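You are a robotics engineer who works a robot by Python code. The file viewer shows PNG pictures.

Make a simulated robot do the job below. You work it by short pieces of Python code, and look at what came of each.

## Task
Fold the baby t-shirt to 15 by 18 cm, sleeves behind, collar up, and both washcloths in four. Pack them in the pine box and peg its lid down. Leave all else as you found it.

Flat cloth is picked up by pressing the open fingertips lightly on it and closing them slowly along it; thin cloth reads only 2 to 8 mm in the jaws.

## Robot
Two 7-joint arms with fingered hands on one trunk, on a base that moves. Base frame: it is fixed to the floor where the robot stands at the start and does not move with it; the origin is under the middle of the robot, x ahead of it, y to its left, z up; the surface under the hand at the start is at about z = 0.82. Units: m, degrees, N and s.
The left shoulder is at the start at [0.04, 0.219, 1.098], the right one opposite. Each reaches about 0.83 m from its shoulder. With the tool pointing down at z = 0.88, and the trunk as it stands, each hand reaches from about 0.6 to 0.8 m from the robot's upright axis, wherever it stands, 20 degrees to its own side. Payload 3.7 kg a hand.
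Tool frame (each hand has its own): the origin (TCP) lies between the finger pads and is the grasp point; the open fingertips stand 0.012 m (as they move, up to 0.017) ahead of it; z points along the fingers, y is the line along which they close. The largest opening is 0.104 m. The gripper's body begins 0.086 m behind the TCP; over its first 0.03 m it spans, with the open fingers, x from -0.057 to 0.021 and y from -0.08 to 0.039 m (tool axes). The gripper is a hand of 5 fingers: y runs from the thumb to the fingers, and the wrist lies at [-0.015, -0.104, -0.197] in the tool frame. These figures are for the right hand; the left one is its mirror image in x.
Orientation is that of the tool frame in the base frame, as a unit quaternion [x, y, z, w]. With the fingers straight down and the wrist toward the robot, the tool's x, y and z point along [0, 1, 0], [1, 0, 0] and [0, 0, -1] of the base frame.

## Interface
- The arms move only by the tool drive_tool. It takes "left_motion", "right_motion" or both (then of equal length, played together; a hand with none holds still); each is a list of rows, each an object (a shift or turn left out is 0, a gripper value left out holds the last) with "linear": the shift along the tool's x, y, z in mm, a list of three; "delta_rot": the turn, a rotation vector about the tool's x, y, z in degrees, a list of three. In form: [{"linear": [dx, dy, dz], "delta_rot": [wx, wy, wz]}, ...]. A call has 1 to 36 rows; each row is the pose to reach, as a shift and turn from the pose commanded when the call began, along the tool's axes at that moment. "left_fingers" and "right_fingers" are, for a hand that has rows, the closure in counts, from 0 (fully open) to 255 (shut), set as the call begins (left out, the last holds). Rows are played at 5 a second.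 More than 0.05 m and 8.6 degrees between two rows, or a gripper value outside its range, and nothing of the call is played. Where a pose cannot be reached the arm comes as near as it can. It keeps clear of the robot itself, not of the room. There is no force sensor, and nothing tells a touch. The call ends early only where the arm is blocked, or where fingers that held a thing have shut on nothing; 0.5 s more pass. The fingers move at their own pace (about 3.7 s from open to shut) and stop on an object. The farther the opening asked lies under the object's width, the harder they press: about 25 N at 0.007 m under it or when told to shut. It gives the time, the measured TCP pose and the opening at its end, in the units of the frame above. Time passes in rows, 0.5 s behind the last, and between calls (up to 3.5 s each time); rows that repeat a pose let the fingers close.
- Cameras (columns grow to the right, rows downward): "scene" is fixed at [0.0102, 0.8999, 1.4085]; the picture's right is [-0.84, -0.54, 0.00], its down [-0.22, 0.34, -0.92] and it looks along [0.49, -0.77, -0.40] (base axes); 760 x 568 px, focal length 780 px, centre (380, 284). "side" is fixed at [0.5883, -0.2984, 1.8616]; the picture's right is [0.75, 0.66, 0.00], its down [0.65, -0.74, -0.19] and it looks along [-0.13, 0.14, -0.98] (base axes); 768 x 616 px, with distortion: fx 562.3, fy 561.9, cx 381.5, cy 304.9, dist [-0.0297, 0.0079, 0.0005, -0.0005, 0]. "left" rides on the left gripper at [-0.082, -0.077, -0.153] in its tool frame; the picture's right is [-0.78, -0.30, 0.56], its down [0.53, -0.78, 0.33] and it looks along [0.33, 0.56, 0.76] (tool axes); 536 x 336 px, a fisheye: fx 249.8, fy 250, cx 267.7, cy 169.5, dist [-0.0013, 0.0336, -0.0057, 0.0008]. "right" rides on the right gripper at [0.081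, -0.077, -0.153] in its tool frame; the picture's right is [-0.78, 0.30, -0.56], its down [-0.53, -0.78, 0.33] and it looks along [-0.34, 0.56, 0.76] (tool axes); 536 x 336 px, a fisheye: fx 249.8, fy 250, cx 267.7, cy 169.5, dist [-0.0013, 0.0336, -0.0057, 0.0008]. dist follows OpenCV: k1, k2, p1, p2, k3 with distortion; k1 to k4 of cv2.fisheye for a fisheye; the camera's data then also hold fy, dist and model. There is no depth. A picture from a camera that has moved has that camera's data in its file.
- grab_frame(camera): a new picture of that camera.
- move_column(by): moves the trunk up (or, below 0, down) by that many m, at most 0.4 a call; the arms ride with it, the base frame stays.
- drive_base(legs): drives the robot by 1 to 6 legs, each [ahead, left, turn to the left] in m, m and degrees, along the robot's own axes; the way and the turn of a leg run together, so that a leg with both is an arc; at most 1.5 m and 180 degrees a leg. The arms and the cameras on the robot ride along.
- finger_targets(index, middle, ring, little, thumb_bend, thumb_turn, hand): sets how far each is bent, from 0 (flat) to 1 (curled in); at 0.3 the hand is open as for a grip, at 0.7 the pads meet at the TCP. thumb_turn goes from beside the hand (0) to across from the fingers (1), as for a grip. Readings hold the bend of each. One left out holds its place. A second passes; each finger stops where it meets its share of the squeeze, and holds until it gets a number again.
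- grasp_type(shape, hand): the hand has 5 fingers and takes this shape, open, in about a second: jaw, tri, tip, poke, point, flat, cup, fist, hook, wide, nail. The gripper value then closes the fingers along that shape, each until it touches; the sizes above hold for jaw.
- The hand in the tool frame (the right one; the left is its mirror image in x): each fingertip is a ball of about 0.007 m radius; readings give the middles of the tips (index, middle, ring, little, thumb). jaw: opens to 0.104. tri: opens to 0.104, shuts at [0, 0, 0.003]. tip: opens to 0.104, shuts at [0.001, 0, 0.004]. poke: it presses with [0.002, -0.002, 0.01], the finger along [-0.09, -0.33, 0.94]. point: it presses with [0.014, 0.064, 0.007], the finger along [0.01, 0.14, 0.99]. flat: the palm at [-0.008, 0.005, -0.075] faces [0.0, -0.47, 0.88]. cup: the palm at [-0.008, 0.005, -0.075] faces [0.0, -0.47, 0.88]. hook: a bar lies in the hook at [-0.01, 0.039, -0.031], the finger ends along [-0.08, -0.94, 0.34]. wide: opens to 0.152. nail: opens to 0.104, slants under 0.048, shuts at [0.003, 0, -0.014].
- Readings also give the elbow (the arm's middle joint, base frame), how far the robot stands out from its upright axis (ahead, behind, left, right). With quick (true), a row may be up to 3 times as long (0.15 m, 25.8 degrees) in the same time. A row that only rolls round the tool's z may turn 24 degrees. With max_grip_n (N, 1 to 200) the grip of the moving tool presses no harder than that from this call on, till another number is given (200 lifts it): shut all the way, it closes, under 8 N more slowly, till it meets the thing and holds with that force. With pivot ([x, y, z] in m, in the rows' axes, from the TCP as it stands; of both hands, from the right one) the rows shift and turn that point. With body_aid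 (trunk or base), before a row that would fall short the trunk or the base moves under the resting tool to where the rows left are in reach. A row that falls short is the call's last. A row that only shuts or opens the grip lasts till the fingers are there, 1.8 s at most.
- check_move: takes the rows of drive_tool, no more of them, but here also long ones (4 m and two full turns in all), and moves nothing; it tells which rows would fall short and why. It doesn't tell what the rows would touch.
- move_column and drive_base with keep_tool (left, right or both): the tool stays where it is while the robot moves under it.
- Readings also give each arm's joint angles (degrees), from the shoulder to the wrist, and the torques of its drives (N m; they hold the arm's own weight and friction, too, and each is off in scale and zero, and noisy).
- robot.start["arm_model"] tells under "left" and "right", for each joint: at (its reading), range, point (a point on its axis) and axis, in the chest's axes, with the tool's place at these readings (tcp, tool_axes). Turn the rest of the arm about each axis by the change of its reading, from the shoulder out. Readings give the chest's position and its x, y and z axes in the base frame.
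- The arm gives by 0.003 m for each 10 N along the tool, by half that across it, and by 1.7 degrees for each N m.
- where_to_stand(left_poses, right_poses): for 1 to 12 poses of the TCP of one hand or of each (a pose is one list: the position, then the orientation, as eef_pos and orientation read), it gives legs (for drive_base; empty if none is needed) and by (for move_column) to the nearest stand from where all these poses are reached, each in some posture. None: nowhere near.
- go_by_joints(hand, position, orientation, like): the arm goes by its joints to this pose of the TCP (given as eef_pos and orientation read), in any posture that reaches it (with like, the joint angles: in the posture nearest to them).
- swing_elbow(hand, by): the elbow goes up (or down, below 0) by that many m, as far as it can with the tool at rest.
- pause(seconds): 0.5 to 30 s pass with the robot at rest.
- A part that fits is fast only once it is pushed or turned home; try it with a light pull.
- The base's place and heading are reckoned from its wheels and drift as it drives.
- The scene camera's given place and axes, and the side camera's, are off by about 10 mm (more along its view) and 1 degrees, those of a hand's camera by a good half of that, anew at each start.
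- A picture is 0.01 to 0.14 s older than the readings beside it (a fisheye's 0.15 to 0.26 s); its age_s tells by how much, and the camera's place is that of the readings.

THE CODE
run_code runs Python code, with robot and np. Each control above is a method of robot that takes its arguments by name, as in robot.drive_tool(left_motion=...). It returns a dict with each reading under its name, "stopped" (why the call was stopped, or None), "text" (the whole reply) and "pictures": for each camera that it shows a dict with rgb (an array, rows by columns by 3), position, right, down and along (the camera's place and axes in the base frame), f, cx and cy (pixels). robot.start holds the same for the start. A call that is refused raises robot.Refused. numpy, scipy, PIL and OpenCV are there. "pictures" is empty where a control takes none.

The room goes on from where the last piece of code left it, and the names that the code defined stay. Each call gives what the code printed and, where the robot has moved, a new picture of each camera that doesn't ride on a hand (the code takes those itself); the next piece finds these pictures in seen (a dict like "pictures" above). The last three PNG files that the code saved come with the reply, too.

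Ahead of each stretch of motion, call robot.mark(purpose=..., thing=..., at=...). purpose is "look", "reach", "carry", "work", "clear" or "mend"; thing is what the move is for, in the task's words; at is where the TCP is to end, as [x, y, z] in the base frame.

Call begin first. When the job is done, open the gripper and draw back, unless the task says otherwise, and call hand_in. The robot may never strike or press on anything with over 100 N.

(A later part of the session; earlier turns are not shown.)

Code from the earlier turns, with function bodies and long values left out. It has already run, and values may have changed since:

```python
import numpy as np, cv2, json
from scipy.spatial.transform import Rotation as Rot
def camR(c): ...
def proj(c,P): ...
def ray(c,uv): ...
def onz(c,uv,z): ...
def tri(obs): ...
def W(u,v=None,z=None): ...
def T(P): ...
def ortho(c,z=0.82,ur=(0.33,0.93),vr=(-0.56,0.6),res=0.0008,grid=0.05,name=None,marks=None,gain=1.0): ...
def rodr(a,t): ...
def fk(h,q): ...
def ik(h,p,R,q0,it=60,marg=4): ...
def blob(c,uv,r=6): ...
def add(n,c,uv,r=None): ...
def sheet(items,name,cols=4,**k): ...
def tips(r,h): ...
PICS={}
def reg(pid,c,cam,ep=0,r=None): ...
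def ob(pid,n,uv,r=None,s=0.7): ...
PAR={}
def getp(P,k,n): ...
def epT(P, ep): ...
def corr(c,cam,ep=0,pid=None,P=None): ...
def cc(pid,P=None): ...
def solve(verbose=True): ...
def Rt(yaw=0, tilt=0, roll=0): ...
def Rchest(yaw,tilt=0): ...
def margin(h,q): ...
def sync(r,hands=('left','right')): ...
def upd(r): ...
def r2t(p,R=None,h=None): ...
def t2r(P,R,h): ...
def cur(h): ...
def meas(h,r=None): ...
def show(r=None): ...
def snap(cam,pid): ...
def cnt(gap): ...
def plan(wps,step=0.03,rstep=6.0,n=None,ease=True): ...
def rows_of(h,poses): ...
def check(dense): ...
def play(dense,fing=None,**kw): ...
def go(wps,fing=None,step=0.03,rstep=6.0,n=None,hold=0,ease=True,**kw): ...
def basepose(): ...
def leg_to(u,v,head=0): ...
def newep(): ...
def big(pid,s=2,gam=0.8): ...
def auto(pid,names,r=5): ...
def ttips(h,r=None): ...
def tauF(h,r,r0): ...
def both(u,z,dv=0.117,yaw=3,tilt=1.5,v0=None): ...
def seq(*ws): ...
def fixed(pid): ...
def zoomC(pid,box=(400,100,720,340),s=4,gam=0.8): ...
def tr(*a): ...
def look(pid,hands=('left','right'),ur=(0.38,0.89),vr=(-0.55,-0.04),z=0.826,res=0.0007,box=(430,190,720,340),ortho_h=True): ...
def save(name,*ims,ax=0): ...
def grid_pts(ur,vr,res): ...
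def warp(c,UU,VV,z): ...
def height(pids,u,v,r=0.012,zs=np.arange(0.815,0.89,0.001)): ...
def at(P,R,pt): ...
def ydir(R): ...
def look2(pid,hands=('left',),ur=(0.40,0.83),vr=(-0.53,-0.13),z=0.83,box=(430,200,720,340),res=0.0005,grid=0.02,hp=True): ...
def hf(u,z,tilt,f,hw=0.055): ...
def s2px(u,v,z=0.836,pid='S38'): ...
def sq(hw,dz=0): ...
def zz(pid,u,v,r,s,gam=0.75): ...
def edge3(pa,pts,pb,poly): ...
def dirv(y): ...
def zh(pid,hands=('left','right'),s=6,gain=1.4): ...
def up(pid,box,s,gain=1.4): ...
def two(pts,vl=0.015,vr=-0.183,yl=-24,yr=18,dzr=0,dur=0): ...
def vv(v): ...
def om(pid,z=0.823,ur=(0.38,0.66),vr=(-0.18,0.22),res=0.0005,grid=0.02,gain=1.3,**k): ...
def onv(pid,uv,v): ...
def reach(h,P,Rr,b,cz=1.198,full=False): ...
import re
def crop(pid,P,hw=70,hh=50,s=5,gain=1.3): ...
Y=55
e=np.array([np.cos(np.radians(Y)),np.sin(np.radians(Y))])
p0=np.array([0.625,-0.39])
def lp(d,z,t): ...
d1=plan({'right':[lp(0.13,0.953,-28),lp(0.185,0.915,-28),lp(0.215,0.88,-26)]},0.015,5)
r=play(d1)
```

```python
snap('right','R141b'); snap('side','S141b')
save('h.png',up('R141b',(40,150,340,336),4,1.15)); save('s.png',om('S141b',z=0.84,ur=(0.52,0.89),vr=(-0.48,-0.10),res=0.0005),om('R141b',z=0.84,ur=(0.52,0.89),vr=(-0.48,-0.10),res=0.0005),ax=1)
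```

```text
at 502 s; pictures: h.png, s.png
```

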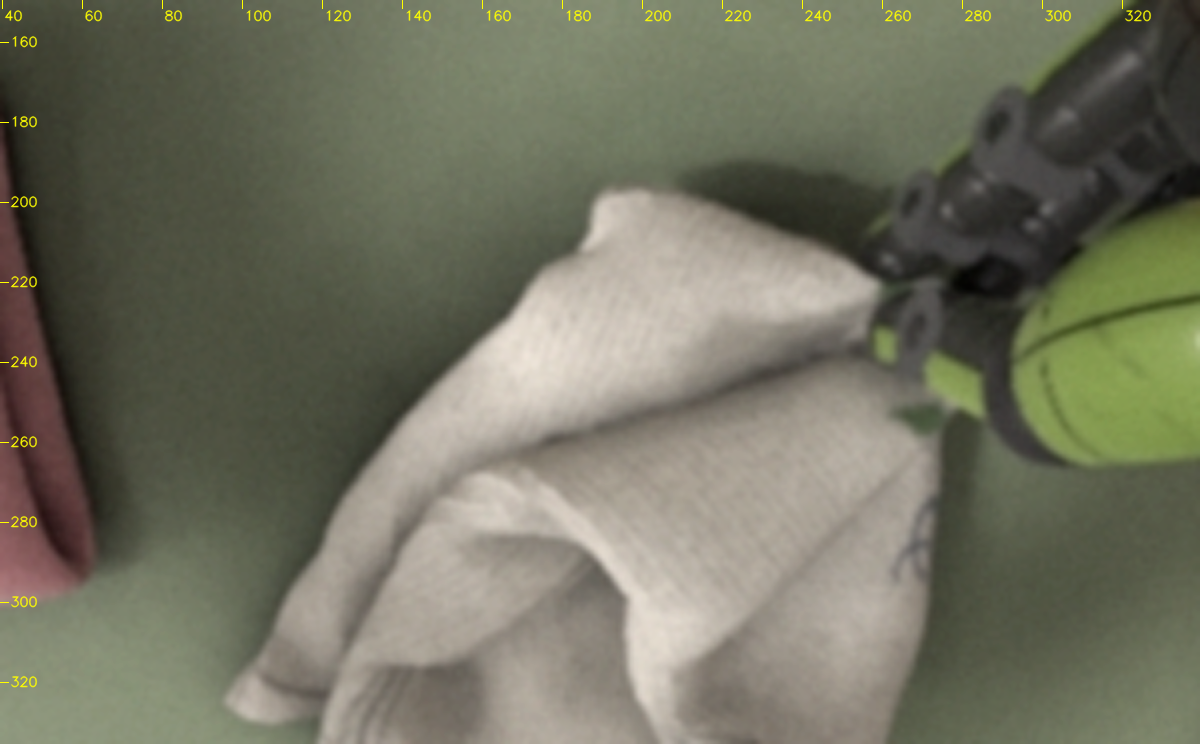

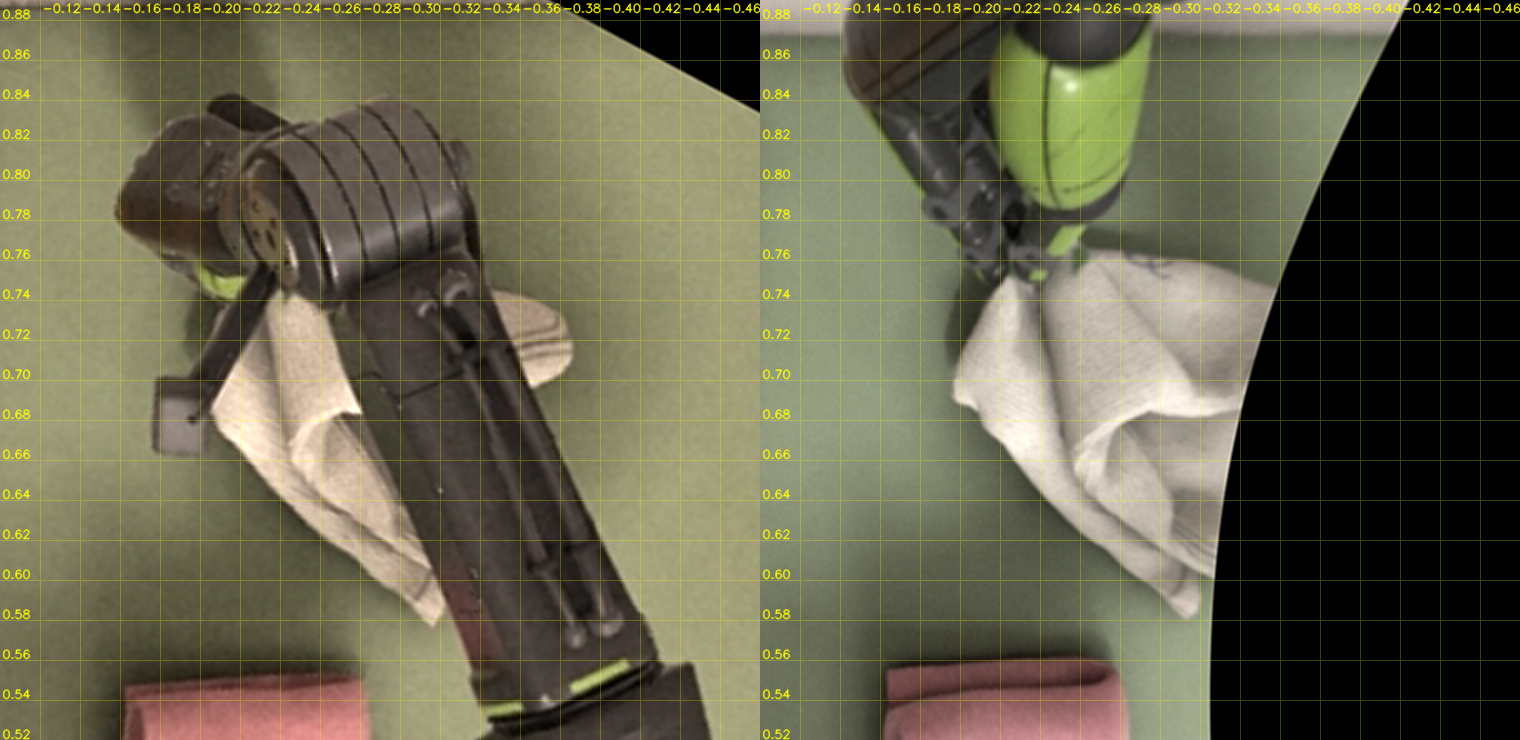

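```python
r=go({'right':[lp(0.225,0.848,-22)]},step=0.012)
robot.mark(purpose='clear',thing='baby t-shirt',at=W(0.66,-0.10,0.96).tolist())
P1,R1=cur('right')
d=plan({'right':[lp(0.245,0.862,-22),lp(0.255,0.91,-12),((0.72,-0.13,0.955),Rt(35,0)),((0.65,-0.12,0.965),Rt(20,5))]},0.03,6)
d['right']=[(P1,R1)]*6+d['right']
print(len(d['right']),check(d))
r=play(d,{'right':cnt(0.03)}); show(r)
snap('right','R142'); snap('side','S142')
save('h.png',big('R142')); save('s.png',om('S142',z=0.84,ur=(0.52,0.89),vr=(-0.48,-0.10),res=0.0004))
```

```text
18 every row is in reach
right fingertips at the last pose, as now bent (base frame): [[0.581, -0.318, 0.958], [0.579, -0.337, 0.959], [0.577, -0.353, 0.962], [0.577, -0.368, 0.975], [0.569, -0.325, 0.959]]
t 509.3 stopped None chest [0.215, 0.036, 1.1979] base [0.2138, 0.0344, -6.9]
left at [0.5462 0.4757 1.021 ] cmd [0.5467 0.477  1.0204] gap 0.0308 q [118.0, 86.0, -118.0, 128.0, 75.0, -47.0, 23.0] tau [6.23, -6.19, 7.45, -0.33, -0.31, 0.74, 0.15]
right at [ 0.649  -0.1207  0.9651] cmd [ 0.65  -0.12   0.965] gap 0.0311 q [43.0, 89.0, -54.0, 133.0, 52.0, -50.0, 49.0] tau [6.59, 7.41, 4.97, -0.06, -0.16, 0.34, -0.1]
at 509 s; pictures: scene, side, h.png, s.png
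```

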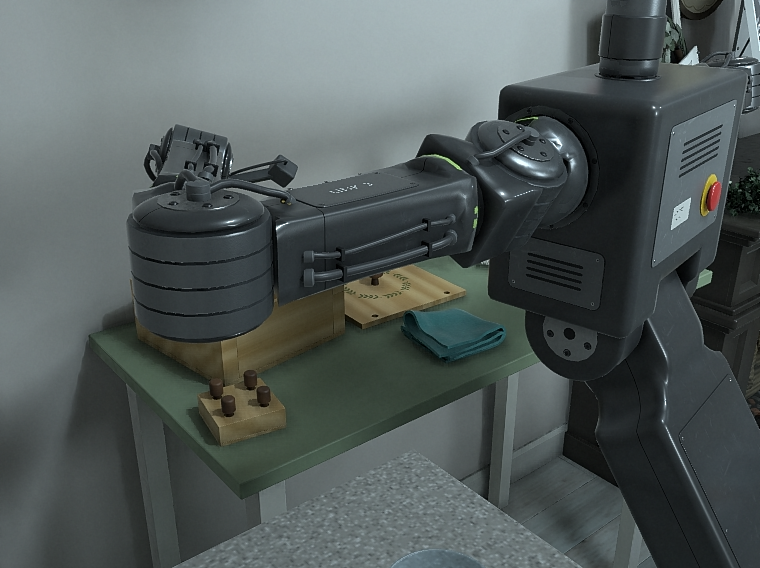

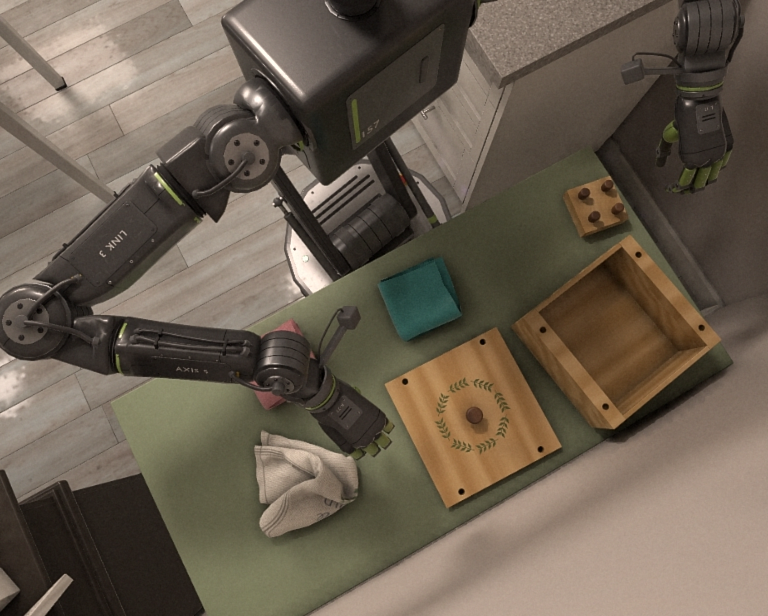

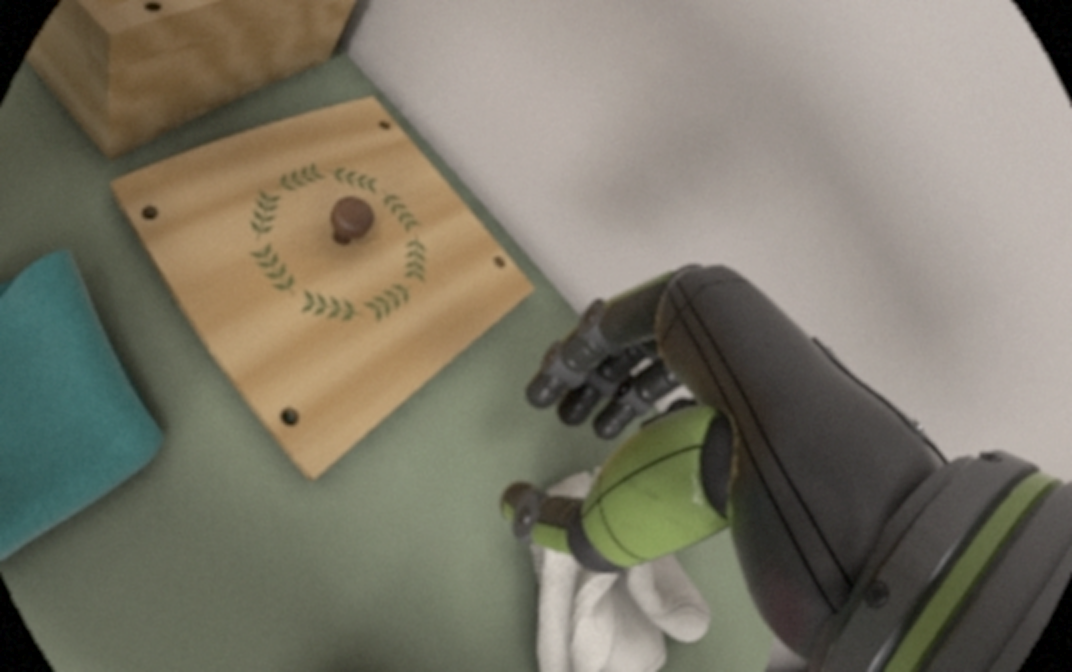

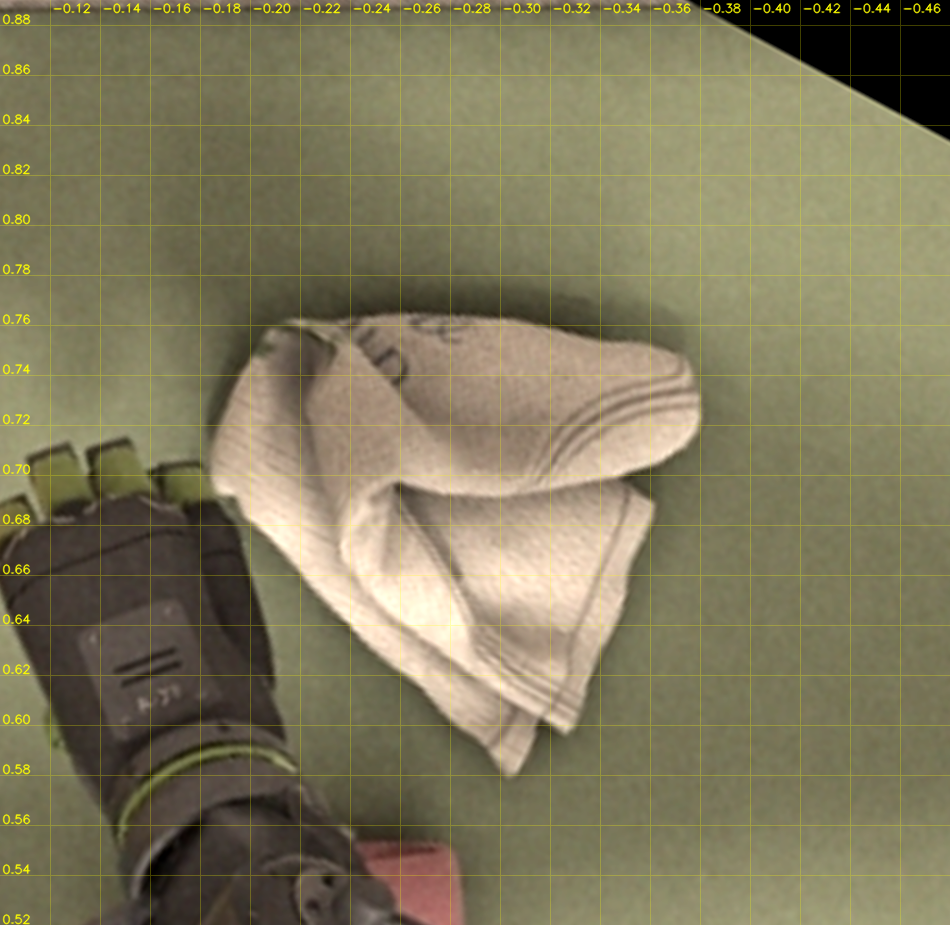

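```python
ks=[k for k in PICS if re.match(r'S(\d+)',k) and int(re.match(r'S(\d+)',k).group(1))<=58]
print(ks)
ims=[]
for k in ks:
    im=om(k,z=0.83,ur=(0.40,0.90),vr=(-0.53,-0.03),res=0.003,grid=10).copy(); cv2.putText(im,k,(2,160),0,0.5,(255,0,0),1); ims.append(im)
while len(ims)%9: ims.append(ims[0]*0)
save('a.png',*[np.concatenate(ims[i:i+9],1) for i in range(0,len(ims),9)])
```

```text
['S0', 'S3', 'S8', 'S9', 'S10', 'S11', 'S12', 'S14', 'S15', 'S16', 'S17', 'S18', 'S19a', 'S19', 'S20', 'S21', 'S22', 'S23', 'S24', 'S25', 'S26a', 'S26', 'S27', 'S28', 'S30', 'S31', 'S32', 'S33', 'S35', 'S36', 'S37', 'S38', 'S39', 'S40', 'S41', 'S42', 'S43', 'S44', 'S45', 'S46', 'S47', 'S48', 'S49', 'S50', 'S51', 'S52', 'S53', 'S54', 'S55', 'S56', 'S57', 'S58']
at 509 s; pictures: a.png
```

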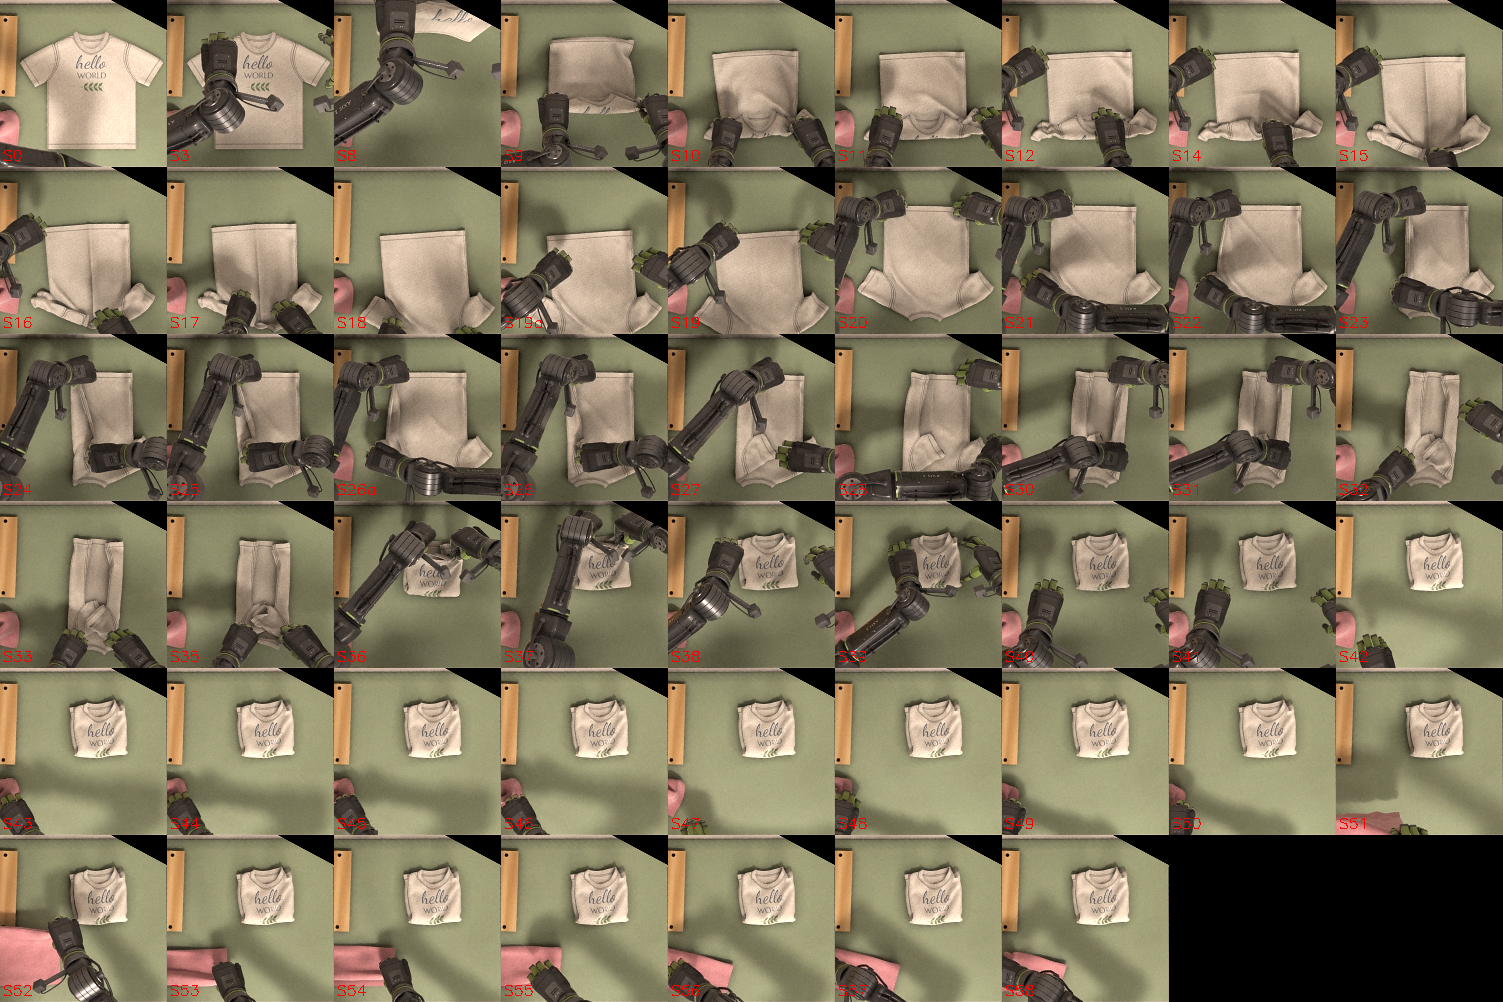

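```python
kw=dict(z=0.825,ur=(0.40,0.86),vr=(-0.53,-0.07),res=0.0008,grid=0.02)
save('a.png',om('S20',**kw),om('S33',**kw),ax=1)
save('b.png',up('S142',(245,420,375,545),8,1.25))
save('c.png',up('R142',(240,220,380,336),8,1.25))
```

```text
at 509 s; pictures: a.png, b.png, c.png
```

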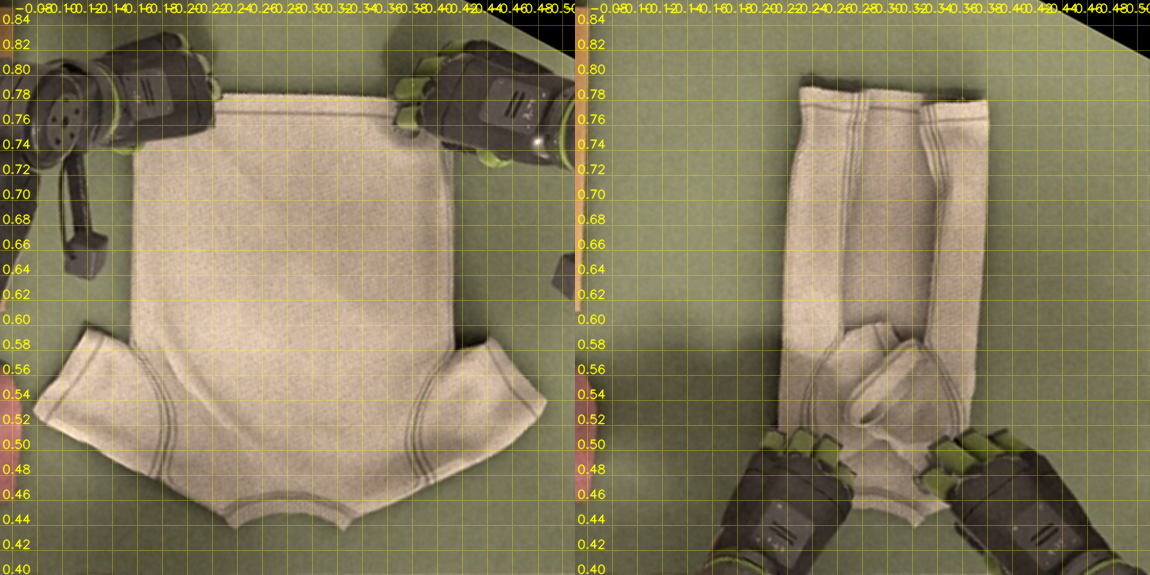

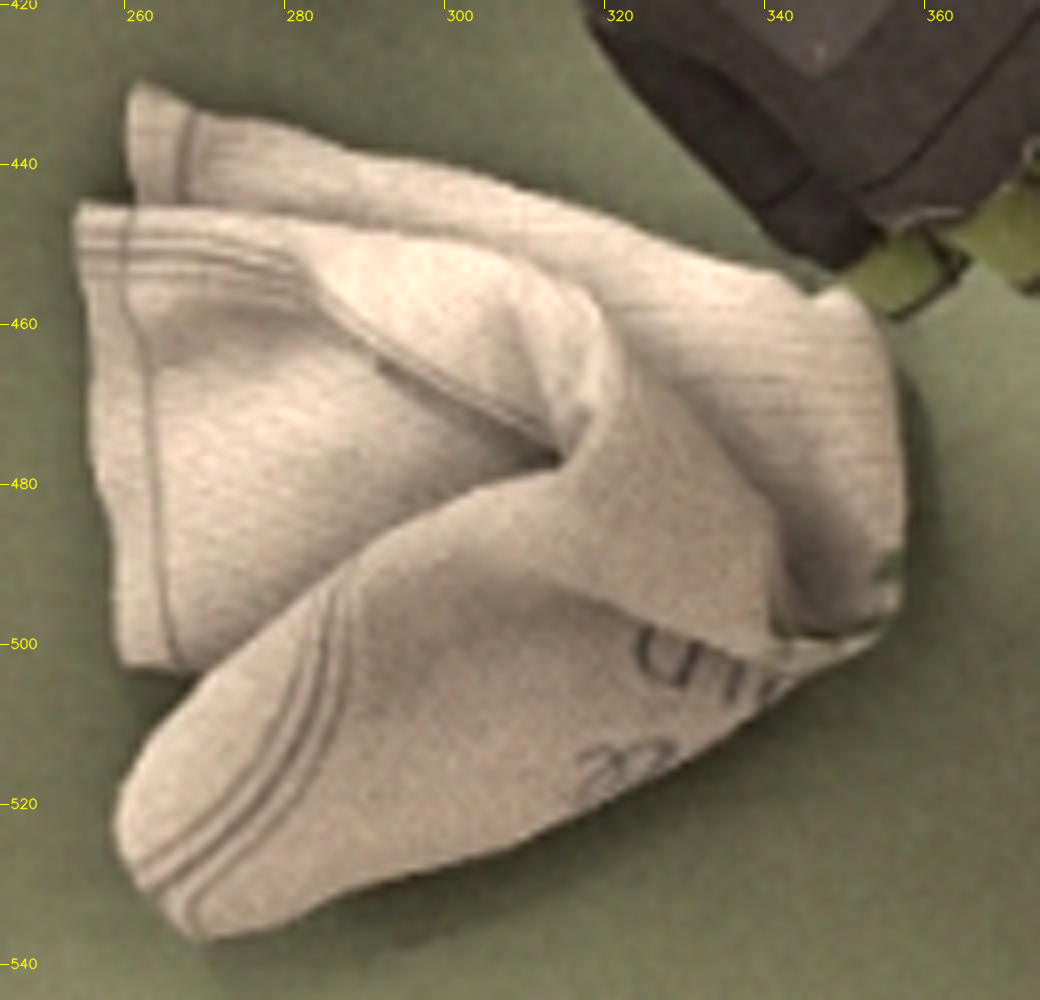

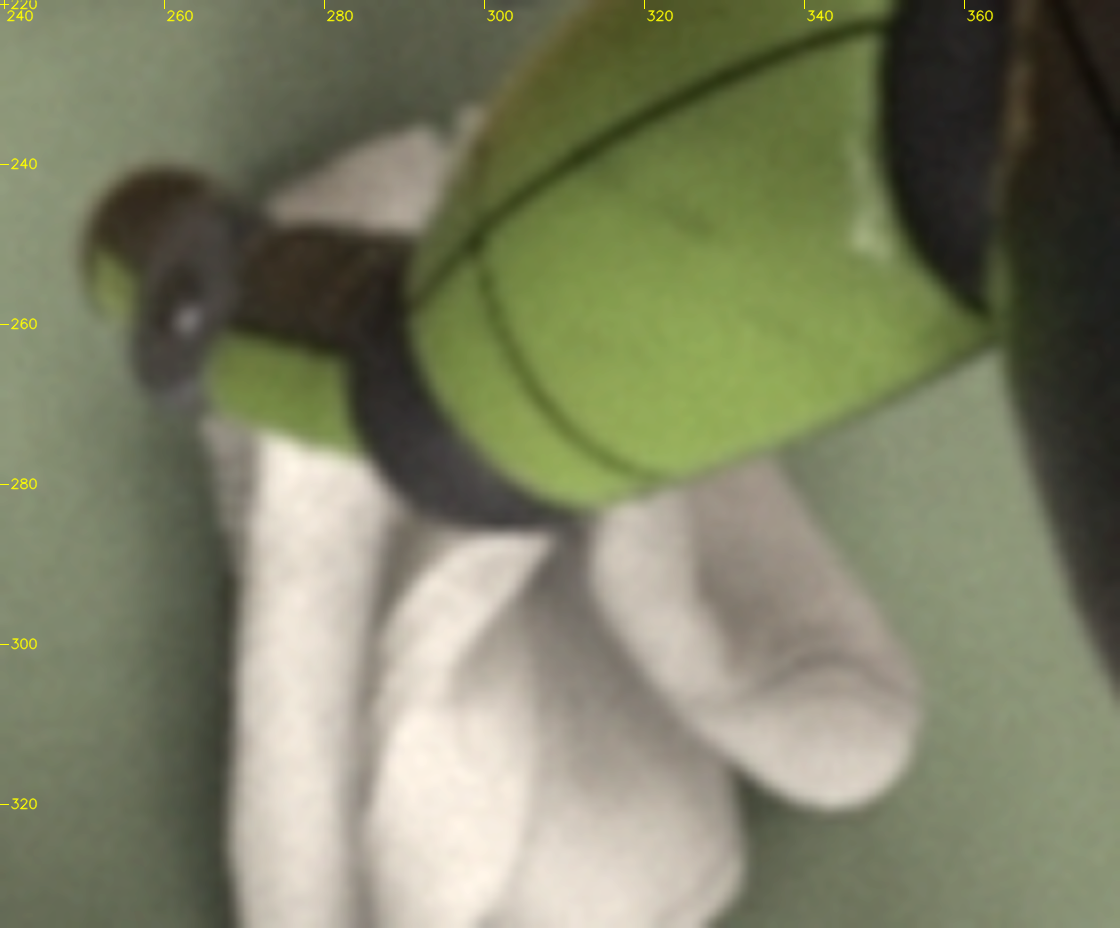

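```python
def ytr(Rm):
    M=np.stack([T(Rm[:,i]) for i in range(3)],1)
    yaw=np.degrees(np.arctan2(M[1,1],M[0,1])); tilt=np.degrees(np.arcsin(M[2,1]))
    R0=Rt(yaw,tilt); roll=np.degrees(Rot.from_matrix(R0.T@Rm).as_rotvec()[1])
    return round(yaw),round(tilt),round(roll)
def pose_of(pid,h):
    x=PICS[pid]; r=x['r']; Re,te=epT(PAR,x['ep'])
    P=T(Re@(np.array(r[h+'_eef_pos'])+PAR[('arm',h)])+te); Rm=Re@Rot.from_quat(r[h+'_orientation']).as_matrix()
    return P.round(3).tolist(),ytr(Rm),round(r[h+'_finger_gap'],3)
for k in ['S20','S21','S22','S26a','S26','S27','S28','S30','S31','S32','S33','S35','S36','S37','S38','S39','S40']:
    x=PICS[k]; r=x['r']; Re,te=epT(PAR,x['ep']); b=r['robot x, y, heading']
    print(k,round(r['t']),T(Re@np.array([b[0],b[1],0])+te).round(3)[:2],round(b[2]+19.6,1),round(r['chest position'][2],3),'L',pose_of(k,'left'),'R',pose_of(k,'right'))
print([k for k in PICS if re.match(r'[LR](3[3-9])',k)])
save('a.png',np.concatenate([big('L35'),big('R35')],0) if 'L35' in PICS and 'R35' in PICS else big('S35'))
```

```text
S20 76 [ 0.148 -0.293] 0.7 1.198 L ([0.763, -0.191, 0.838], (-75, 1, 0), 0.026) R ([0.755, -0.414, 0.833], (65, 0, 0), 0.019)
S21 82 [ 0.148 -0.293] 0.7 1.198 L ([0.764, -0.191, 0.838], (-75, 1, 0), 0.028) R ([0.531, -0.128, 0.848], (62, 1, 0), 0.031)
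S22 85 [ 0.148 -0.293] 0.7 1.197 L ([0.766, -0.2, 0.837], (-75, 3, 0), 0.008) R ([0.526, -0.136, 0.835], (62, 1, 0), 0.0)
S26a 99 [ 0.148 -0.293] 0.7 1.197 L ([0.766, -0.204, 0.855], (-76, 2, 0), 0.002) R ([0.526, -0.155, 0.868], (72, 0, 0), 0.0)
S26 103 [ 0.148 -0.293] 0.7 1.196 L ([0.766, -0.243, 0.848], (-78, -10, 0), 0.002) R ([0.527, -0.28, 0.852], (103, 6, 0), 0.0)
S27 108 [ 0.148 -0.293] 0.7 1.196 L ([0.749, -0.3, 0.901], (-65, 0, 0), 0.028) R ([0.533, -0.38, 0.9], (88, 0, 0), 0.031)
S28 113 [ 0.148 -0.293] 0.7 1.198 L ([0.541, -0.474, 0.859], (-58, 1, 0), 0.03) R ([0.753, -0.42, 0.85], (75, 3, 0), 0.027)
S30 121 [ 0.148 -0.293] 0.7 1.197 L ([0.528, -0.34, 0.859], (-102, 6, 0), 0.0) R ([0.759, -0.375, 0.848], (78, -10, 0), 0.0)
S31 123 [ 0.148 -0.293] 0.7 1.197 L ([0.534, -0.327, 0.858], (-106, 6, 0), 0.0) R ([0.759, -0.352, 0.847], (78, -10, 0), 0.0)
S32 129 [ 0.148 -0.293] 0.7 1.198 L ([0.509, -0.2, 0.92], (-55, 0, 0), 0.03) R ([0.638, -0.399, 0.92], (50, 0, 0), 0.03)
S33 132 [ 0.148 -0.293] 0.7 1.197 L ([0.463, -0.246, 0.858], (-35, 2, -7), 0.03) R ([0.462, -0.36, 0.857], (35, 2, 7), 0.03)
S35 138 [ 0.148 -0.293] 0.7 1.198 L ([0.496, -0.249, 0.897], (-35, 2, -7), 0.0) R ([0.492, -0.358, 0.894], (35, 2, 7), 0.0)
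S36 143 [ 0.148 -0.293] 0.7 1.197 L ([0.75, -0.267, 0.891], (-38, -14, -7), 0.0) R ([0.738, -0.377, 0.887], (32, -14, 7), 0.0)
S37 147 [ 0.148 -0.293] 0.7 1.198 L ([0.786, -0.27, 0.866], (-39, -17, -7), 0.0) R ([0.779, -0.378, 0.862], (31, -17, 7), 0.0)
S38 154 [ 0.148 -0.293] 0.7 1.197 L ([0.719, -0.199, 0.942], (-25, 5, 0), 0.018) R ([0.698, -0.42, 0.94], (25, 5, 0), 0.021)
S39 160 [ 0.148 -0.293] 0.7 1.198 L ([0.714, -0.246, 0.839], (7, 0, -5), 0.095) R ([0.721, -0.403, 0.841], (1, 0, 22), 0.094)
S40 166 [ 0.148 -0.293] 0.7 1.197 L ([0.599, -0.159, 0.971], (-20, 0, 0), 0.06) R ([0.578, -0.43, 0.97], (20, 0, 0), 0.059)
['R33', 'L33', 'R34', 'L34', 'L35', 'R35', 'L36', 'R36', 'L37', 'R37', 'L38', 'R38', 'L39', 'R39']
at 509 s; pictures: a.png
```

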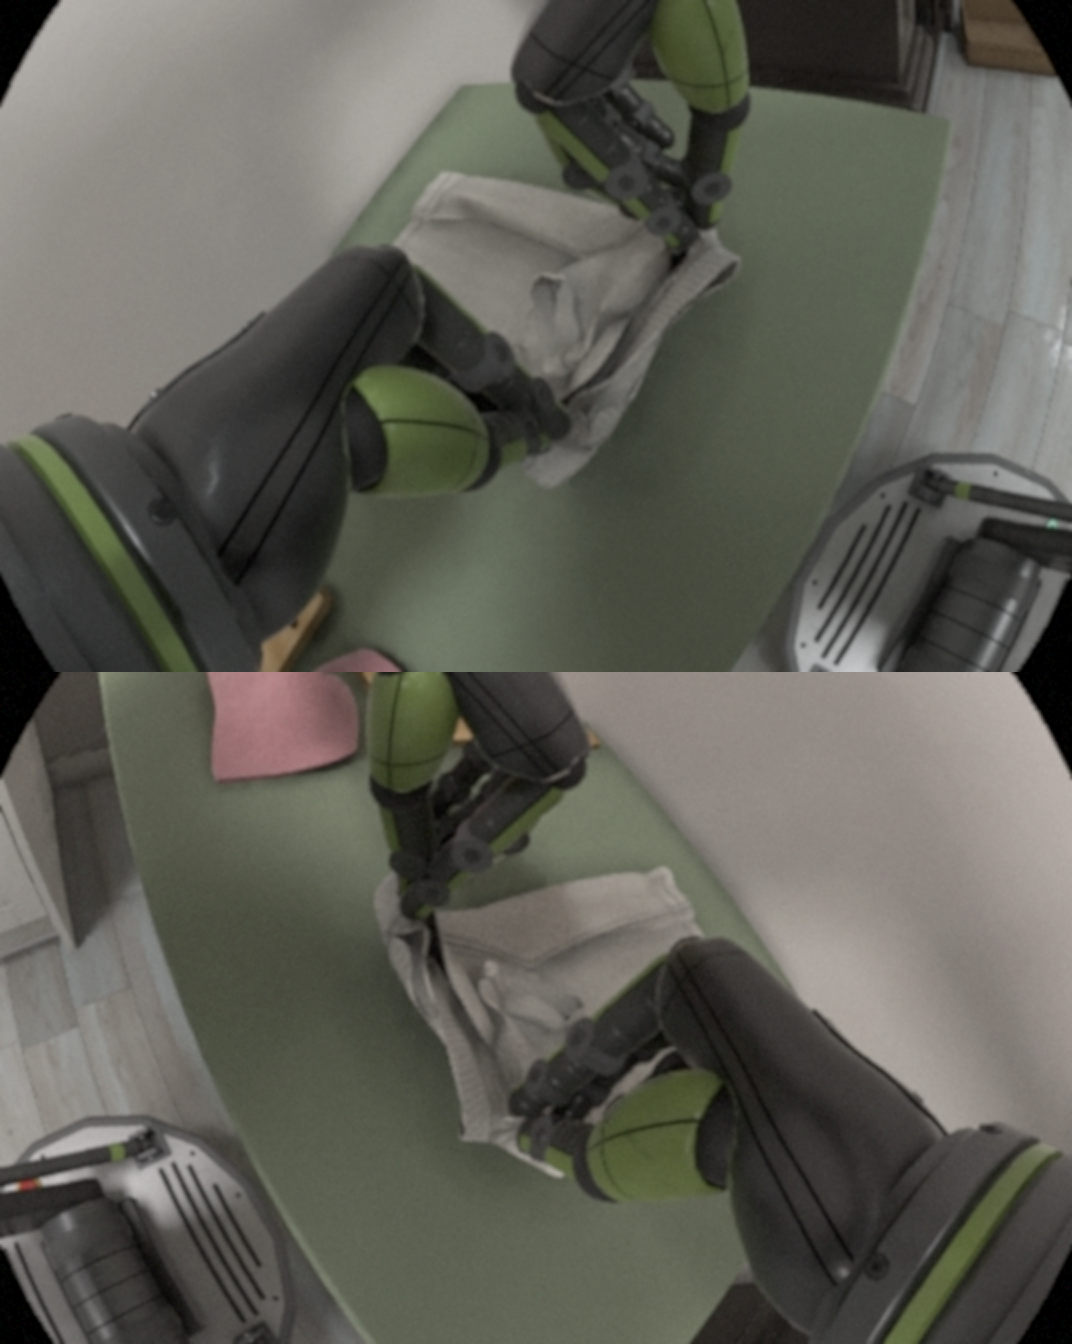

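```python
print('Rshoulder');tr(('S142',(260,524)),('R142',(346,319)))
print('armhole');tr(('S142',(286,496)),('R142',(327,308)))
print('FR');tr(('S141b',(300,477)),('R141b',(207,320)))
print('kink');tr(('S141b',(312,457)),('R141b',(158,267)))
save('a.png',om('S141',z=0.84,ur=(0.38,0.62),vr=(-0.33,0.17),res=0.0004))
save('b.png',np.concatenate([crop('C132',(0.51,0.06,0.835),60,35,10,1.3)],1),crop('C120',(0.49,-0.23,0.835),60,35,10,1.2))
```

```text
Rshoulder
[ 0.7198 -0.3808  0.8331] [[-0.9, -0.4], [-0.1, -1.0]]
armhole
[ 0.6999 -0.3151  0.8487] [[-0.3, -0.1], [-0.0, -0.3]]
FR
[ 0.6841 -0.2665  0.9131] [[0.8, 1.4], [-3.7, 0.8]]
kink
[ 0.6613 -0.2392  0.8802] [[-0.1, -1.3], [2.9, 0.9]]
at 509 s; pictures: a.png, b.png
```

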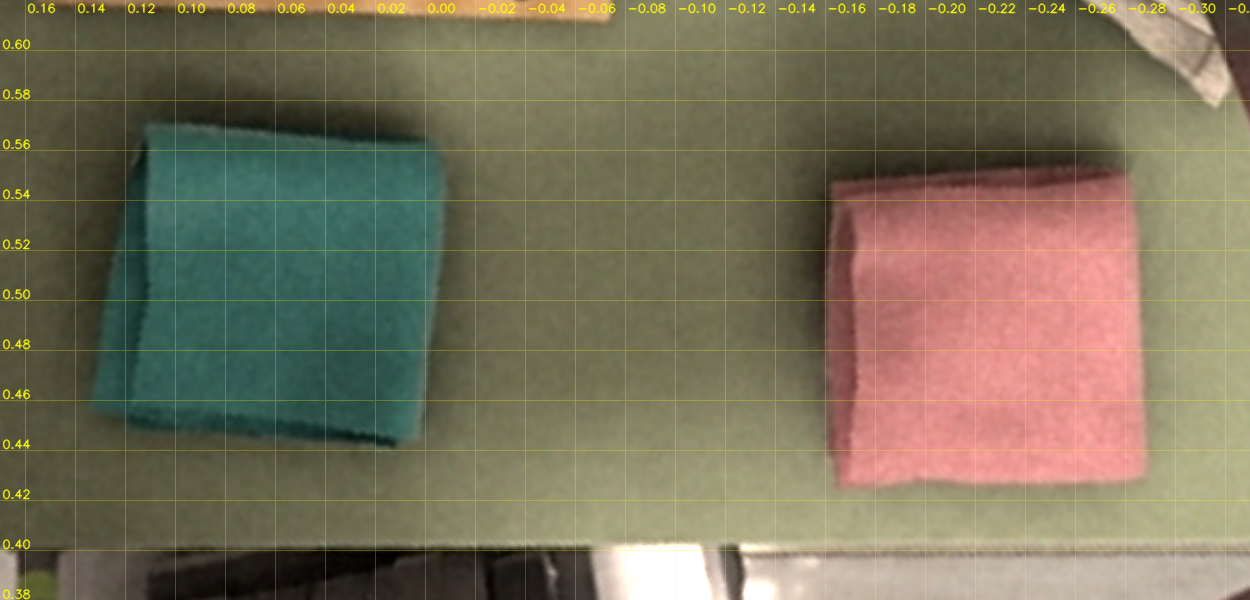

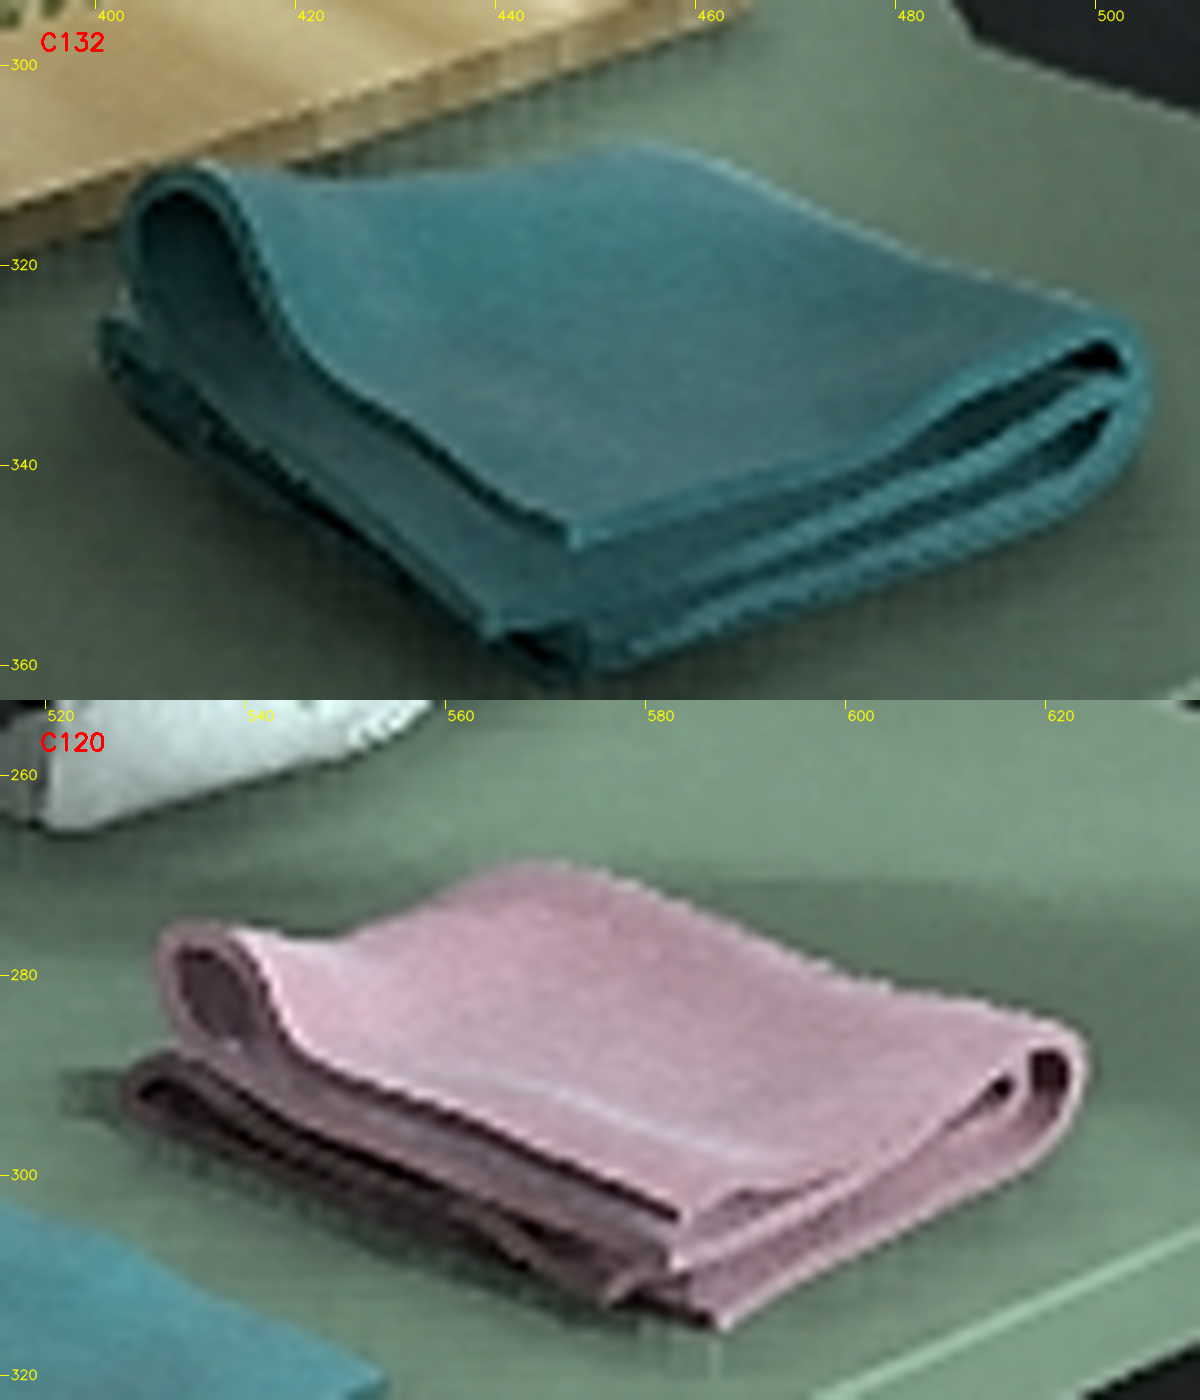

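```python
Rp=Rt(40,1)
d=plan({'right':[((0.53,-0.20,0.915),Rt(35,1)),((0.482,-0.212,0.865),Rp),((0.482,-0.212,0.8405),Rp)]},0.025,6)
print(len(d['right']),check(d))
robot.mark(purpose='mend',thing='pink washcloth (slide aside for room)',at=W(0.482,-0.212,0.8405).tolist())
r=play(d,{'right':cnt(0.05)}); show(r); print(ttips('right')); print(T(np.array(r['right_elbow'])))
snap('right','R143'); save('h.png',big('R143'))
```

```text
13 every row is in reach
right fingertips at the last pose, as now bent (base frame): [[0.406, -0.345, 0.834], [0.412, -0.361, 0.834], [0.419, -0.375, 0.838], [0.425, -0.39, 0.85], [0.366, -0.367, 0.834]]
t 512.5 stopped None chest [0.2134, 0.0366, 1.1979] base [0.2138, 0.0343, -6.9]
left at [0.5449 0.4761 1.0211] cmd [0.5467 0.477  1.0204] gap 0.0308 q [118.0, 86.0, -118.0, 128.0, 75.0, -47.0, 23.0] tau [5.95, -6.33, 7.31, -0.3, -0.32, 0.75, 0.16]
right at [ 0.4807 -0.2123  0.8438] cmd [ 0.482  -0.212   0.8405] gap 0.0506 q [52.0, 112.0, -106.0, 132.0, 37.0, -5.0, 25.0] tau [-2.07, 4.48, 0.11, 0.43, 0.32, -0.18, -0.1]
[[ 0.5008 -0.1869  0.8402]
 [ 0.5121 -0.1991  0.841 ]
 [ 0.5233 -0.2123  0.8443]
 [ 0.5344 -0.2233  0.8568]
 [ 0.4556 -0.2354  0.8406]]
[ 0.262  -0.4108  1.2569]
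at 512 s; pictures: scene, side, h.png
```

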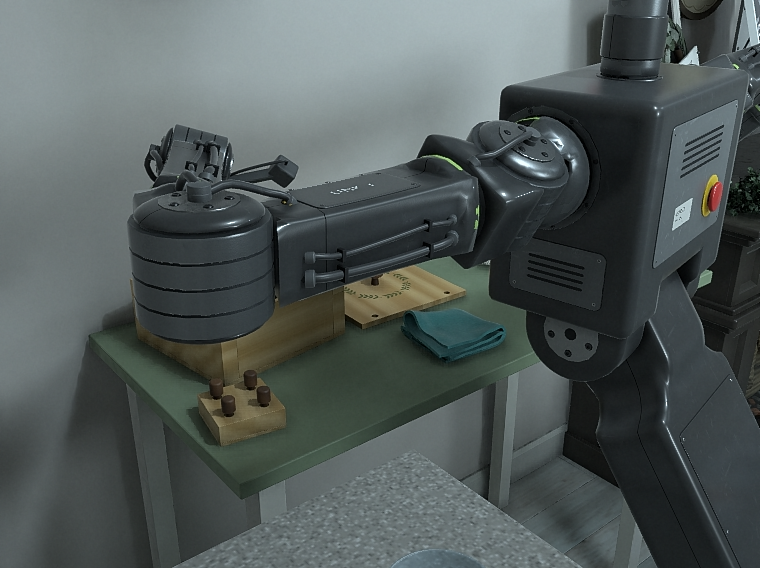

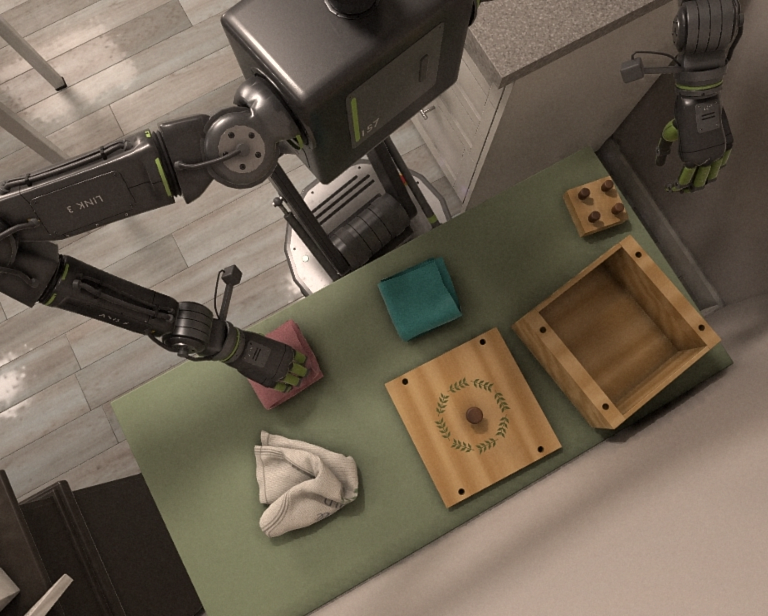

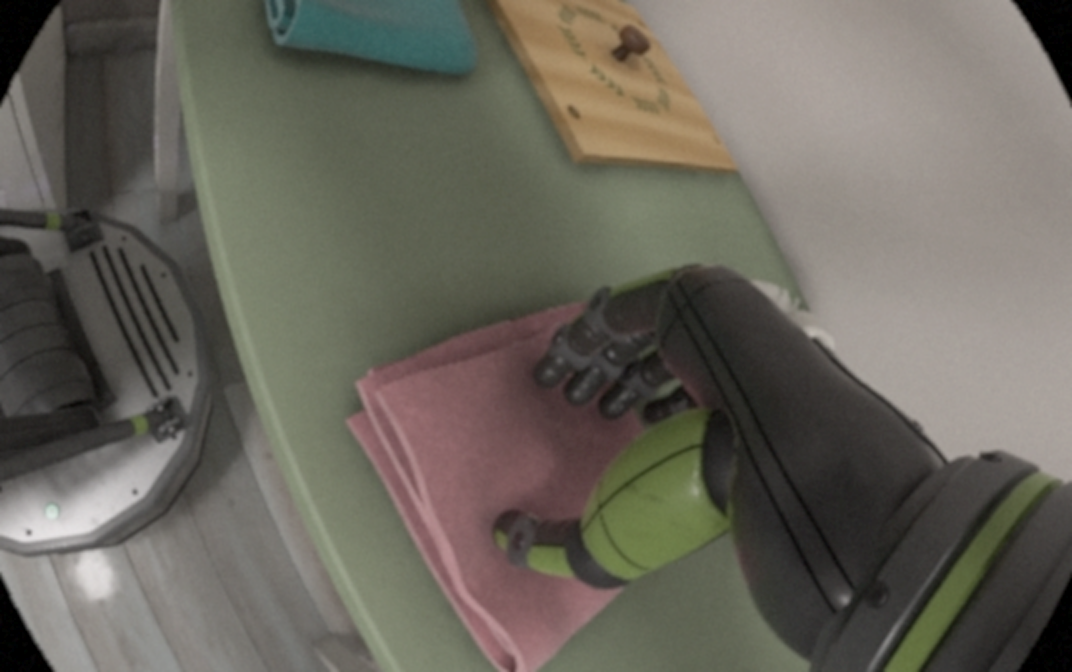

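```python
d=plan({'right':[((0.484,-0.205,0.8428),Rp),((0.497,-0.09,0.8428),Rp)]},0.014,6)
print(len(d['right']),check(d))
robot.mark(purpose='mend',thing='pink washcloth (slide aside for room)',at=W(0.497,-0.09,0.843).tolist())
r=play(d); show(r)
snap('right','R144'); save('h.png',big('R144'))
```

```text
12 every row is in reach
right fingertips at the last pose, as now bent (base frame): [[0.469, -0.231, 0.837], [0.475, -0.246, 0.837], [0.481, -0.261, 0.841], [0.488, -0.276, 0.853], [0.41, -0.261, 0.837]]
t 515.3 stopped None chest [0.214, 0.0361, 1.1986] base [0.2138, 0.0343, -6.9]
left at [0.5455 0.4758 1.0211] cmd [0.5467 0.477  1.0204] gap 0.0308 q [118.0, 86.0, -118.0, 128.0, 75.0, -47.0, 23.0] tau [6.15, -6.21, 7.61, -0.36, -0.3, 0.78, 0.13]
right at [ 0.4963 -0.0913  0.8448] cmd [ 0.497  -0.09    0.8428] gap 0.0506 q [80.0, 92.0, -130.0, 144.0, 10.0, -36.0, 59.0] tau [1.4, 0.11, 0.78, 2.39, 0.25, 0.41, 0.02]
at 515 s; pictures: scene, side, h.png
```

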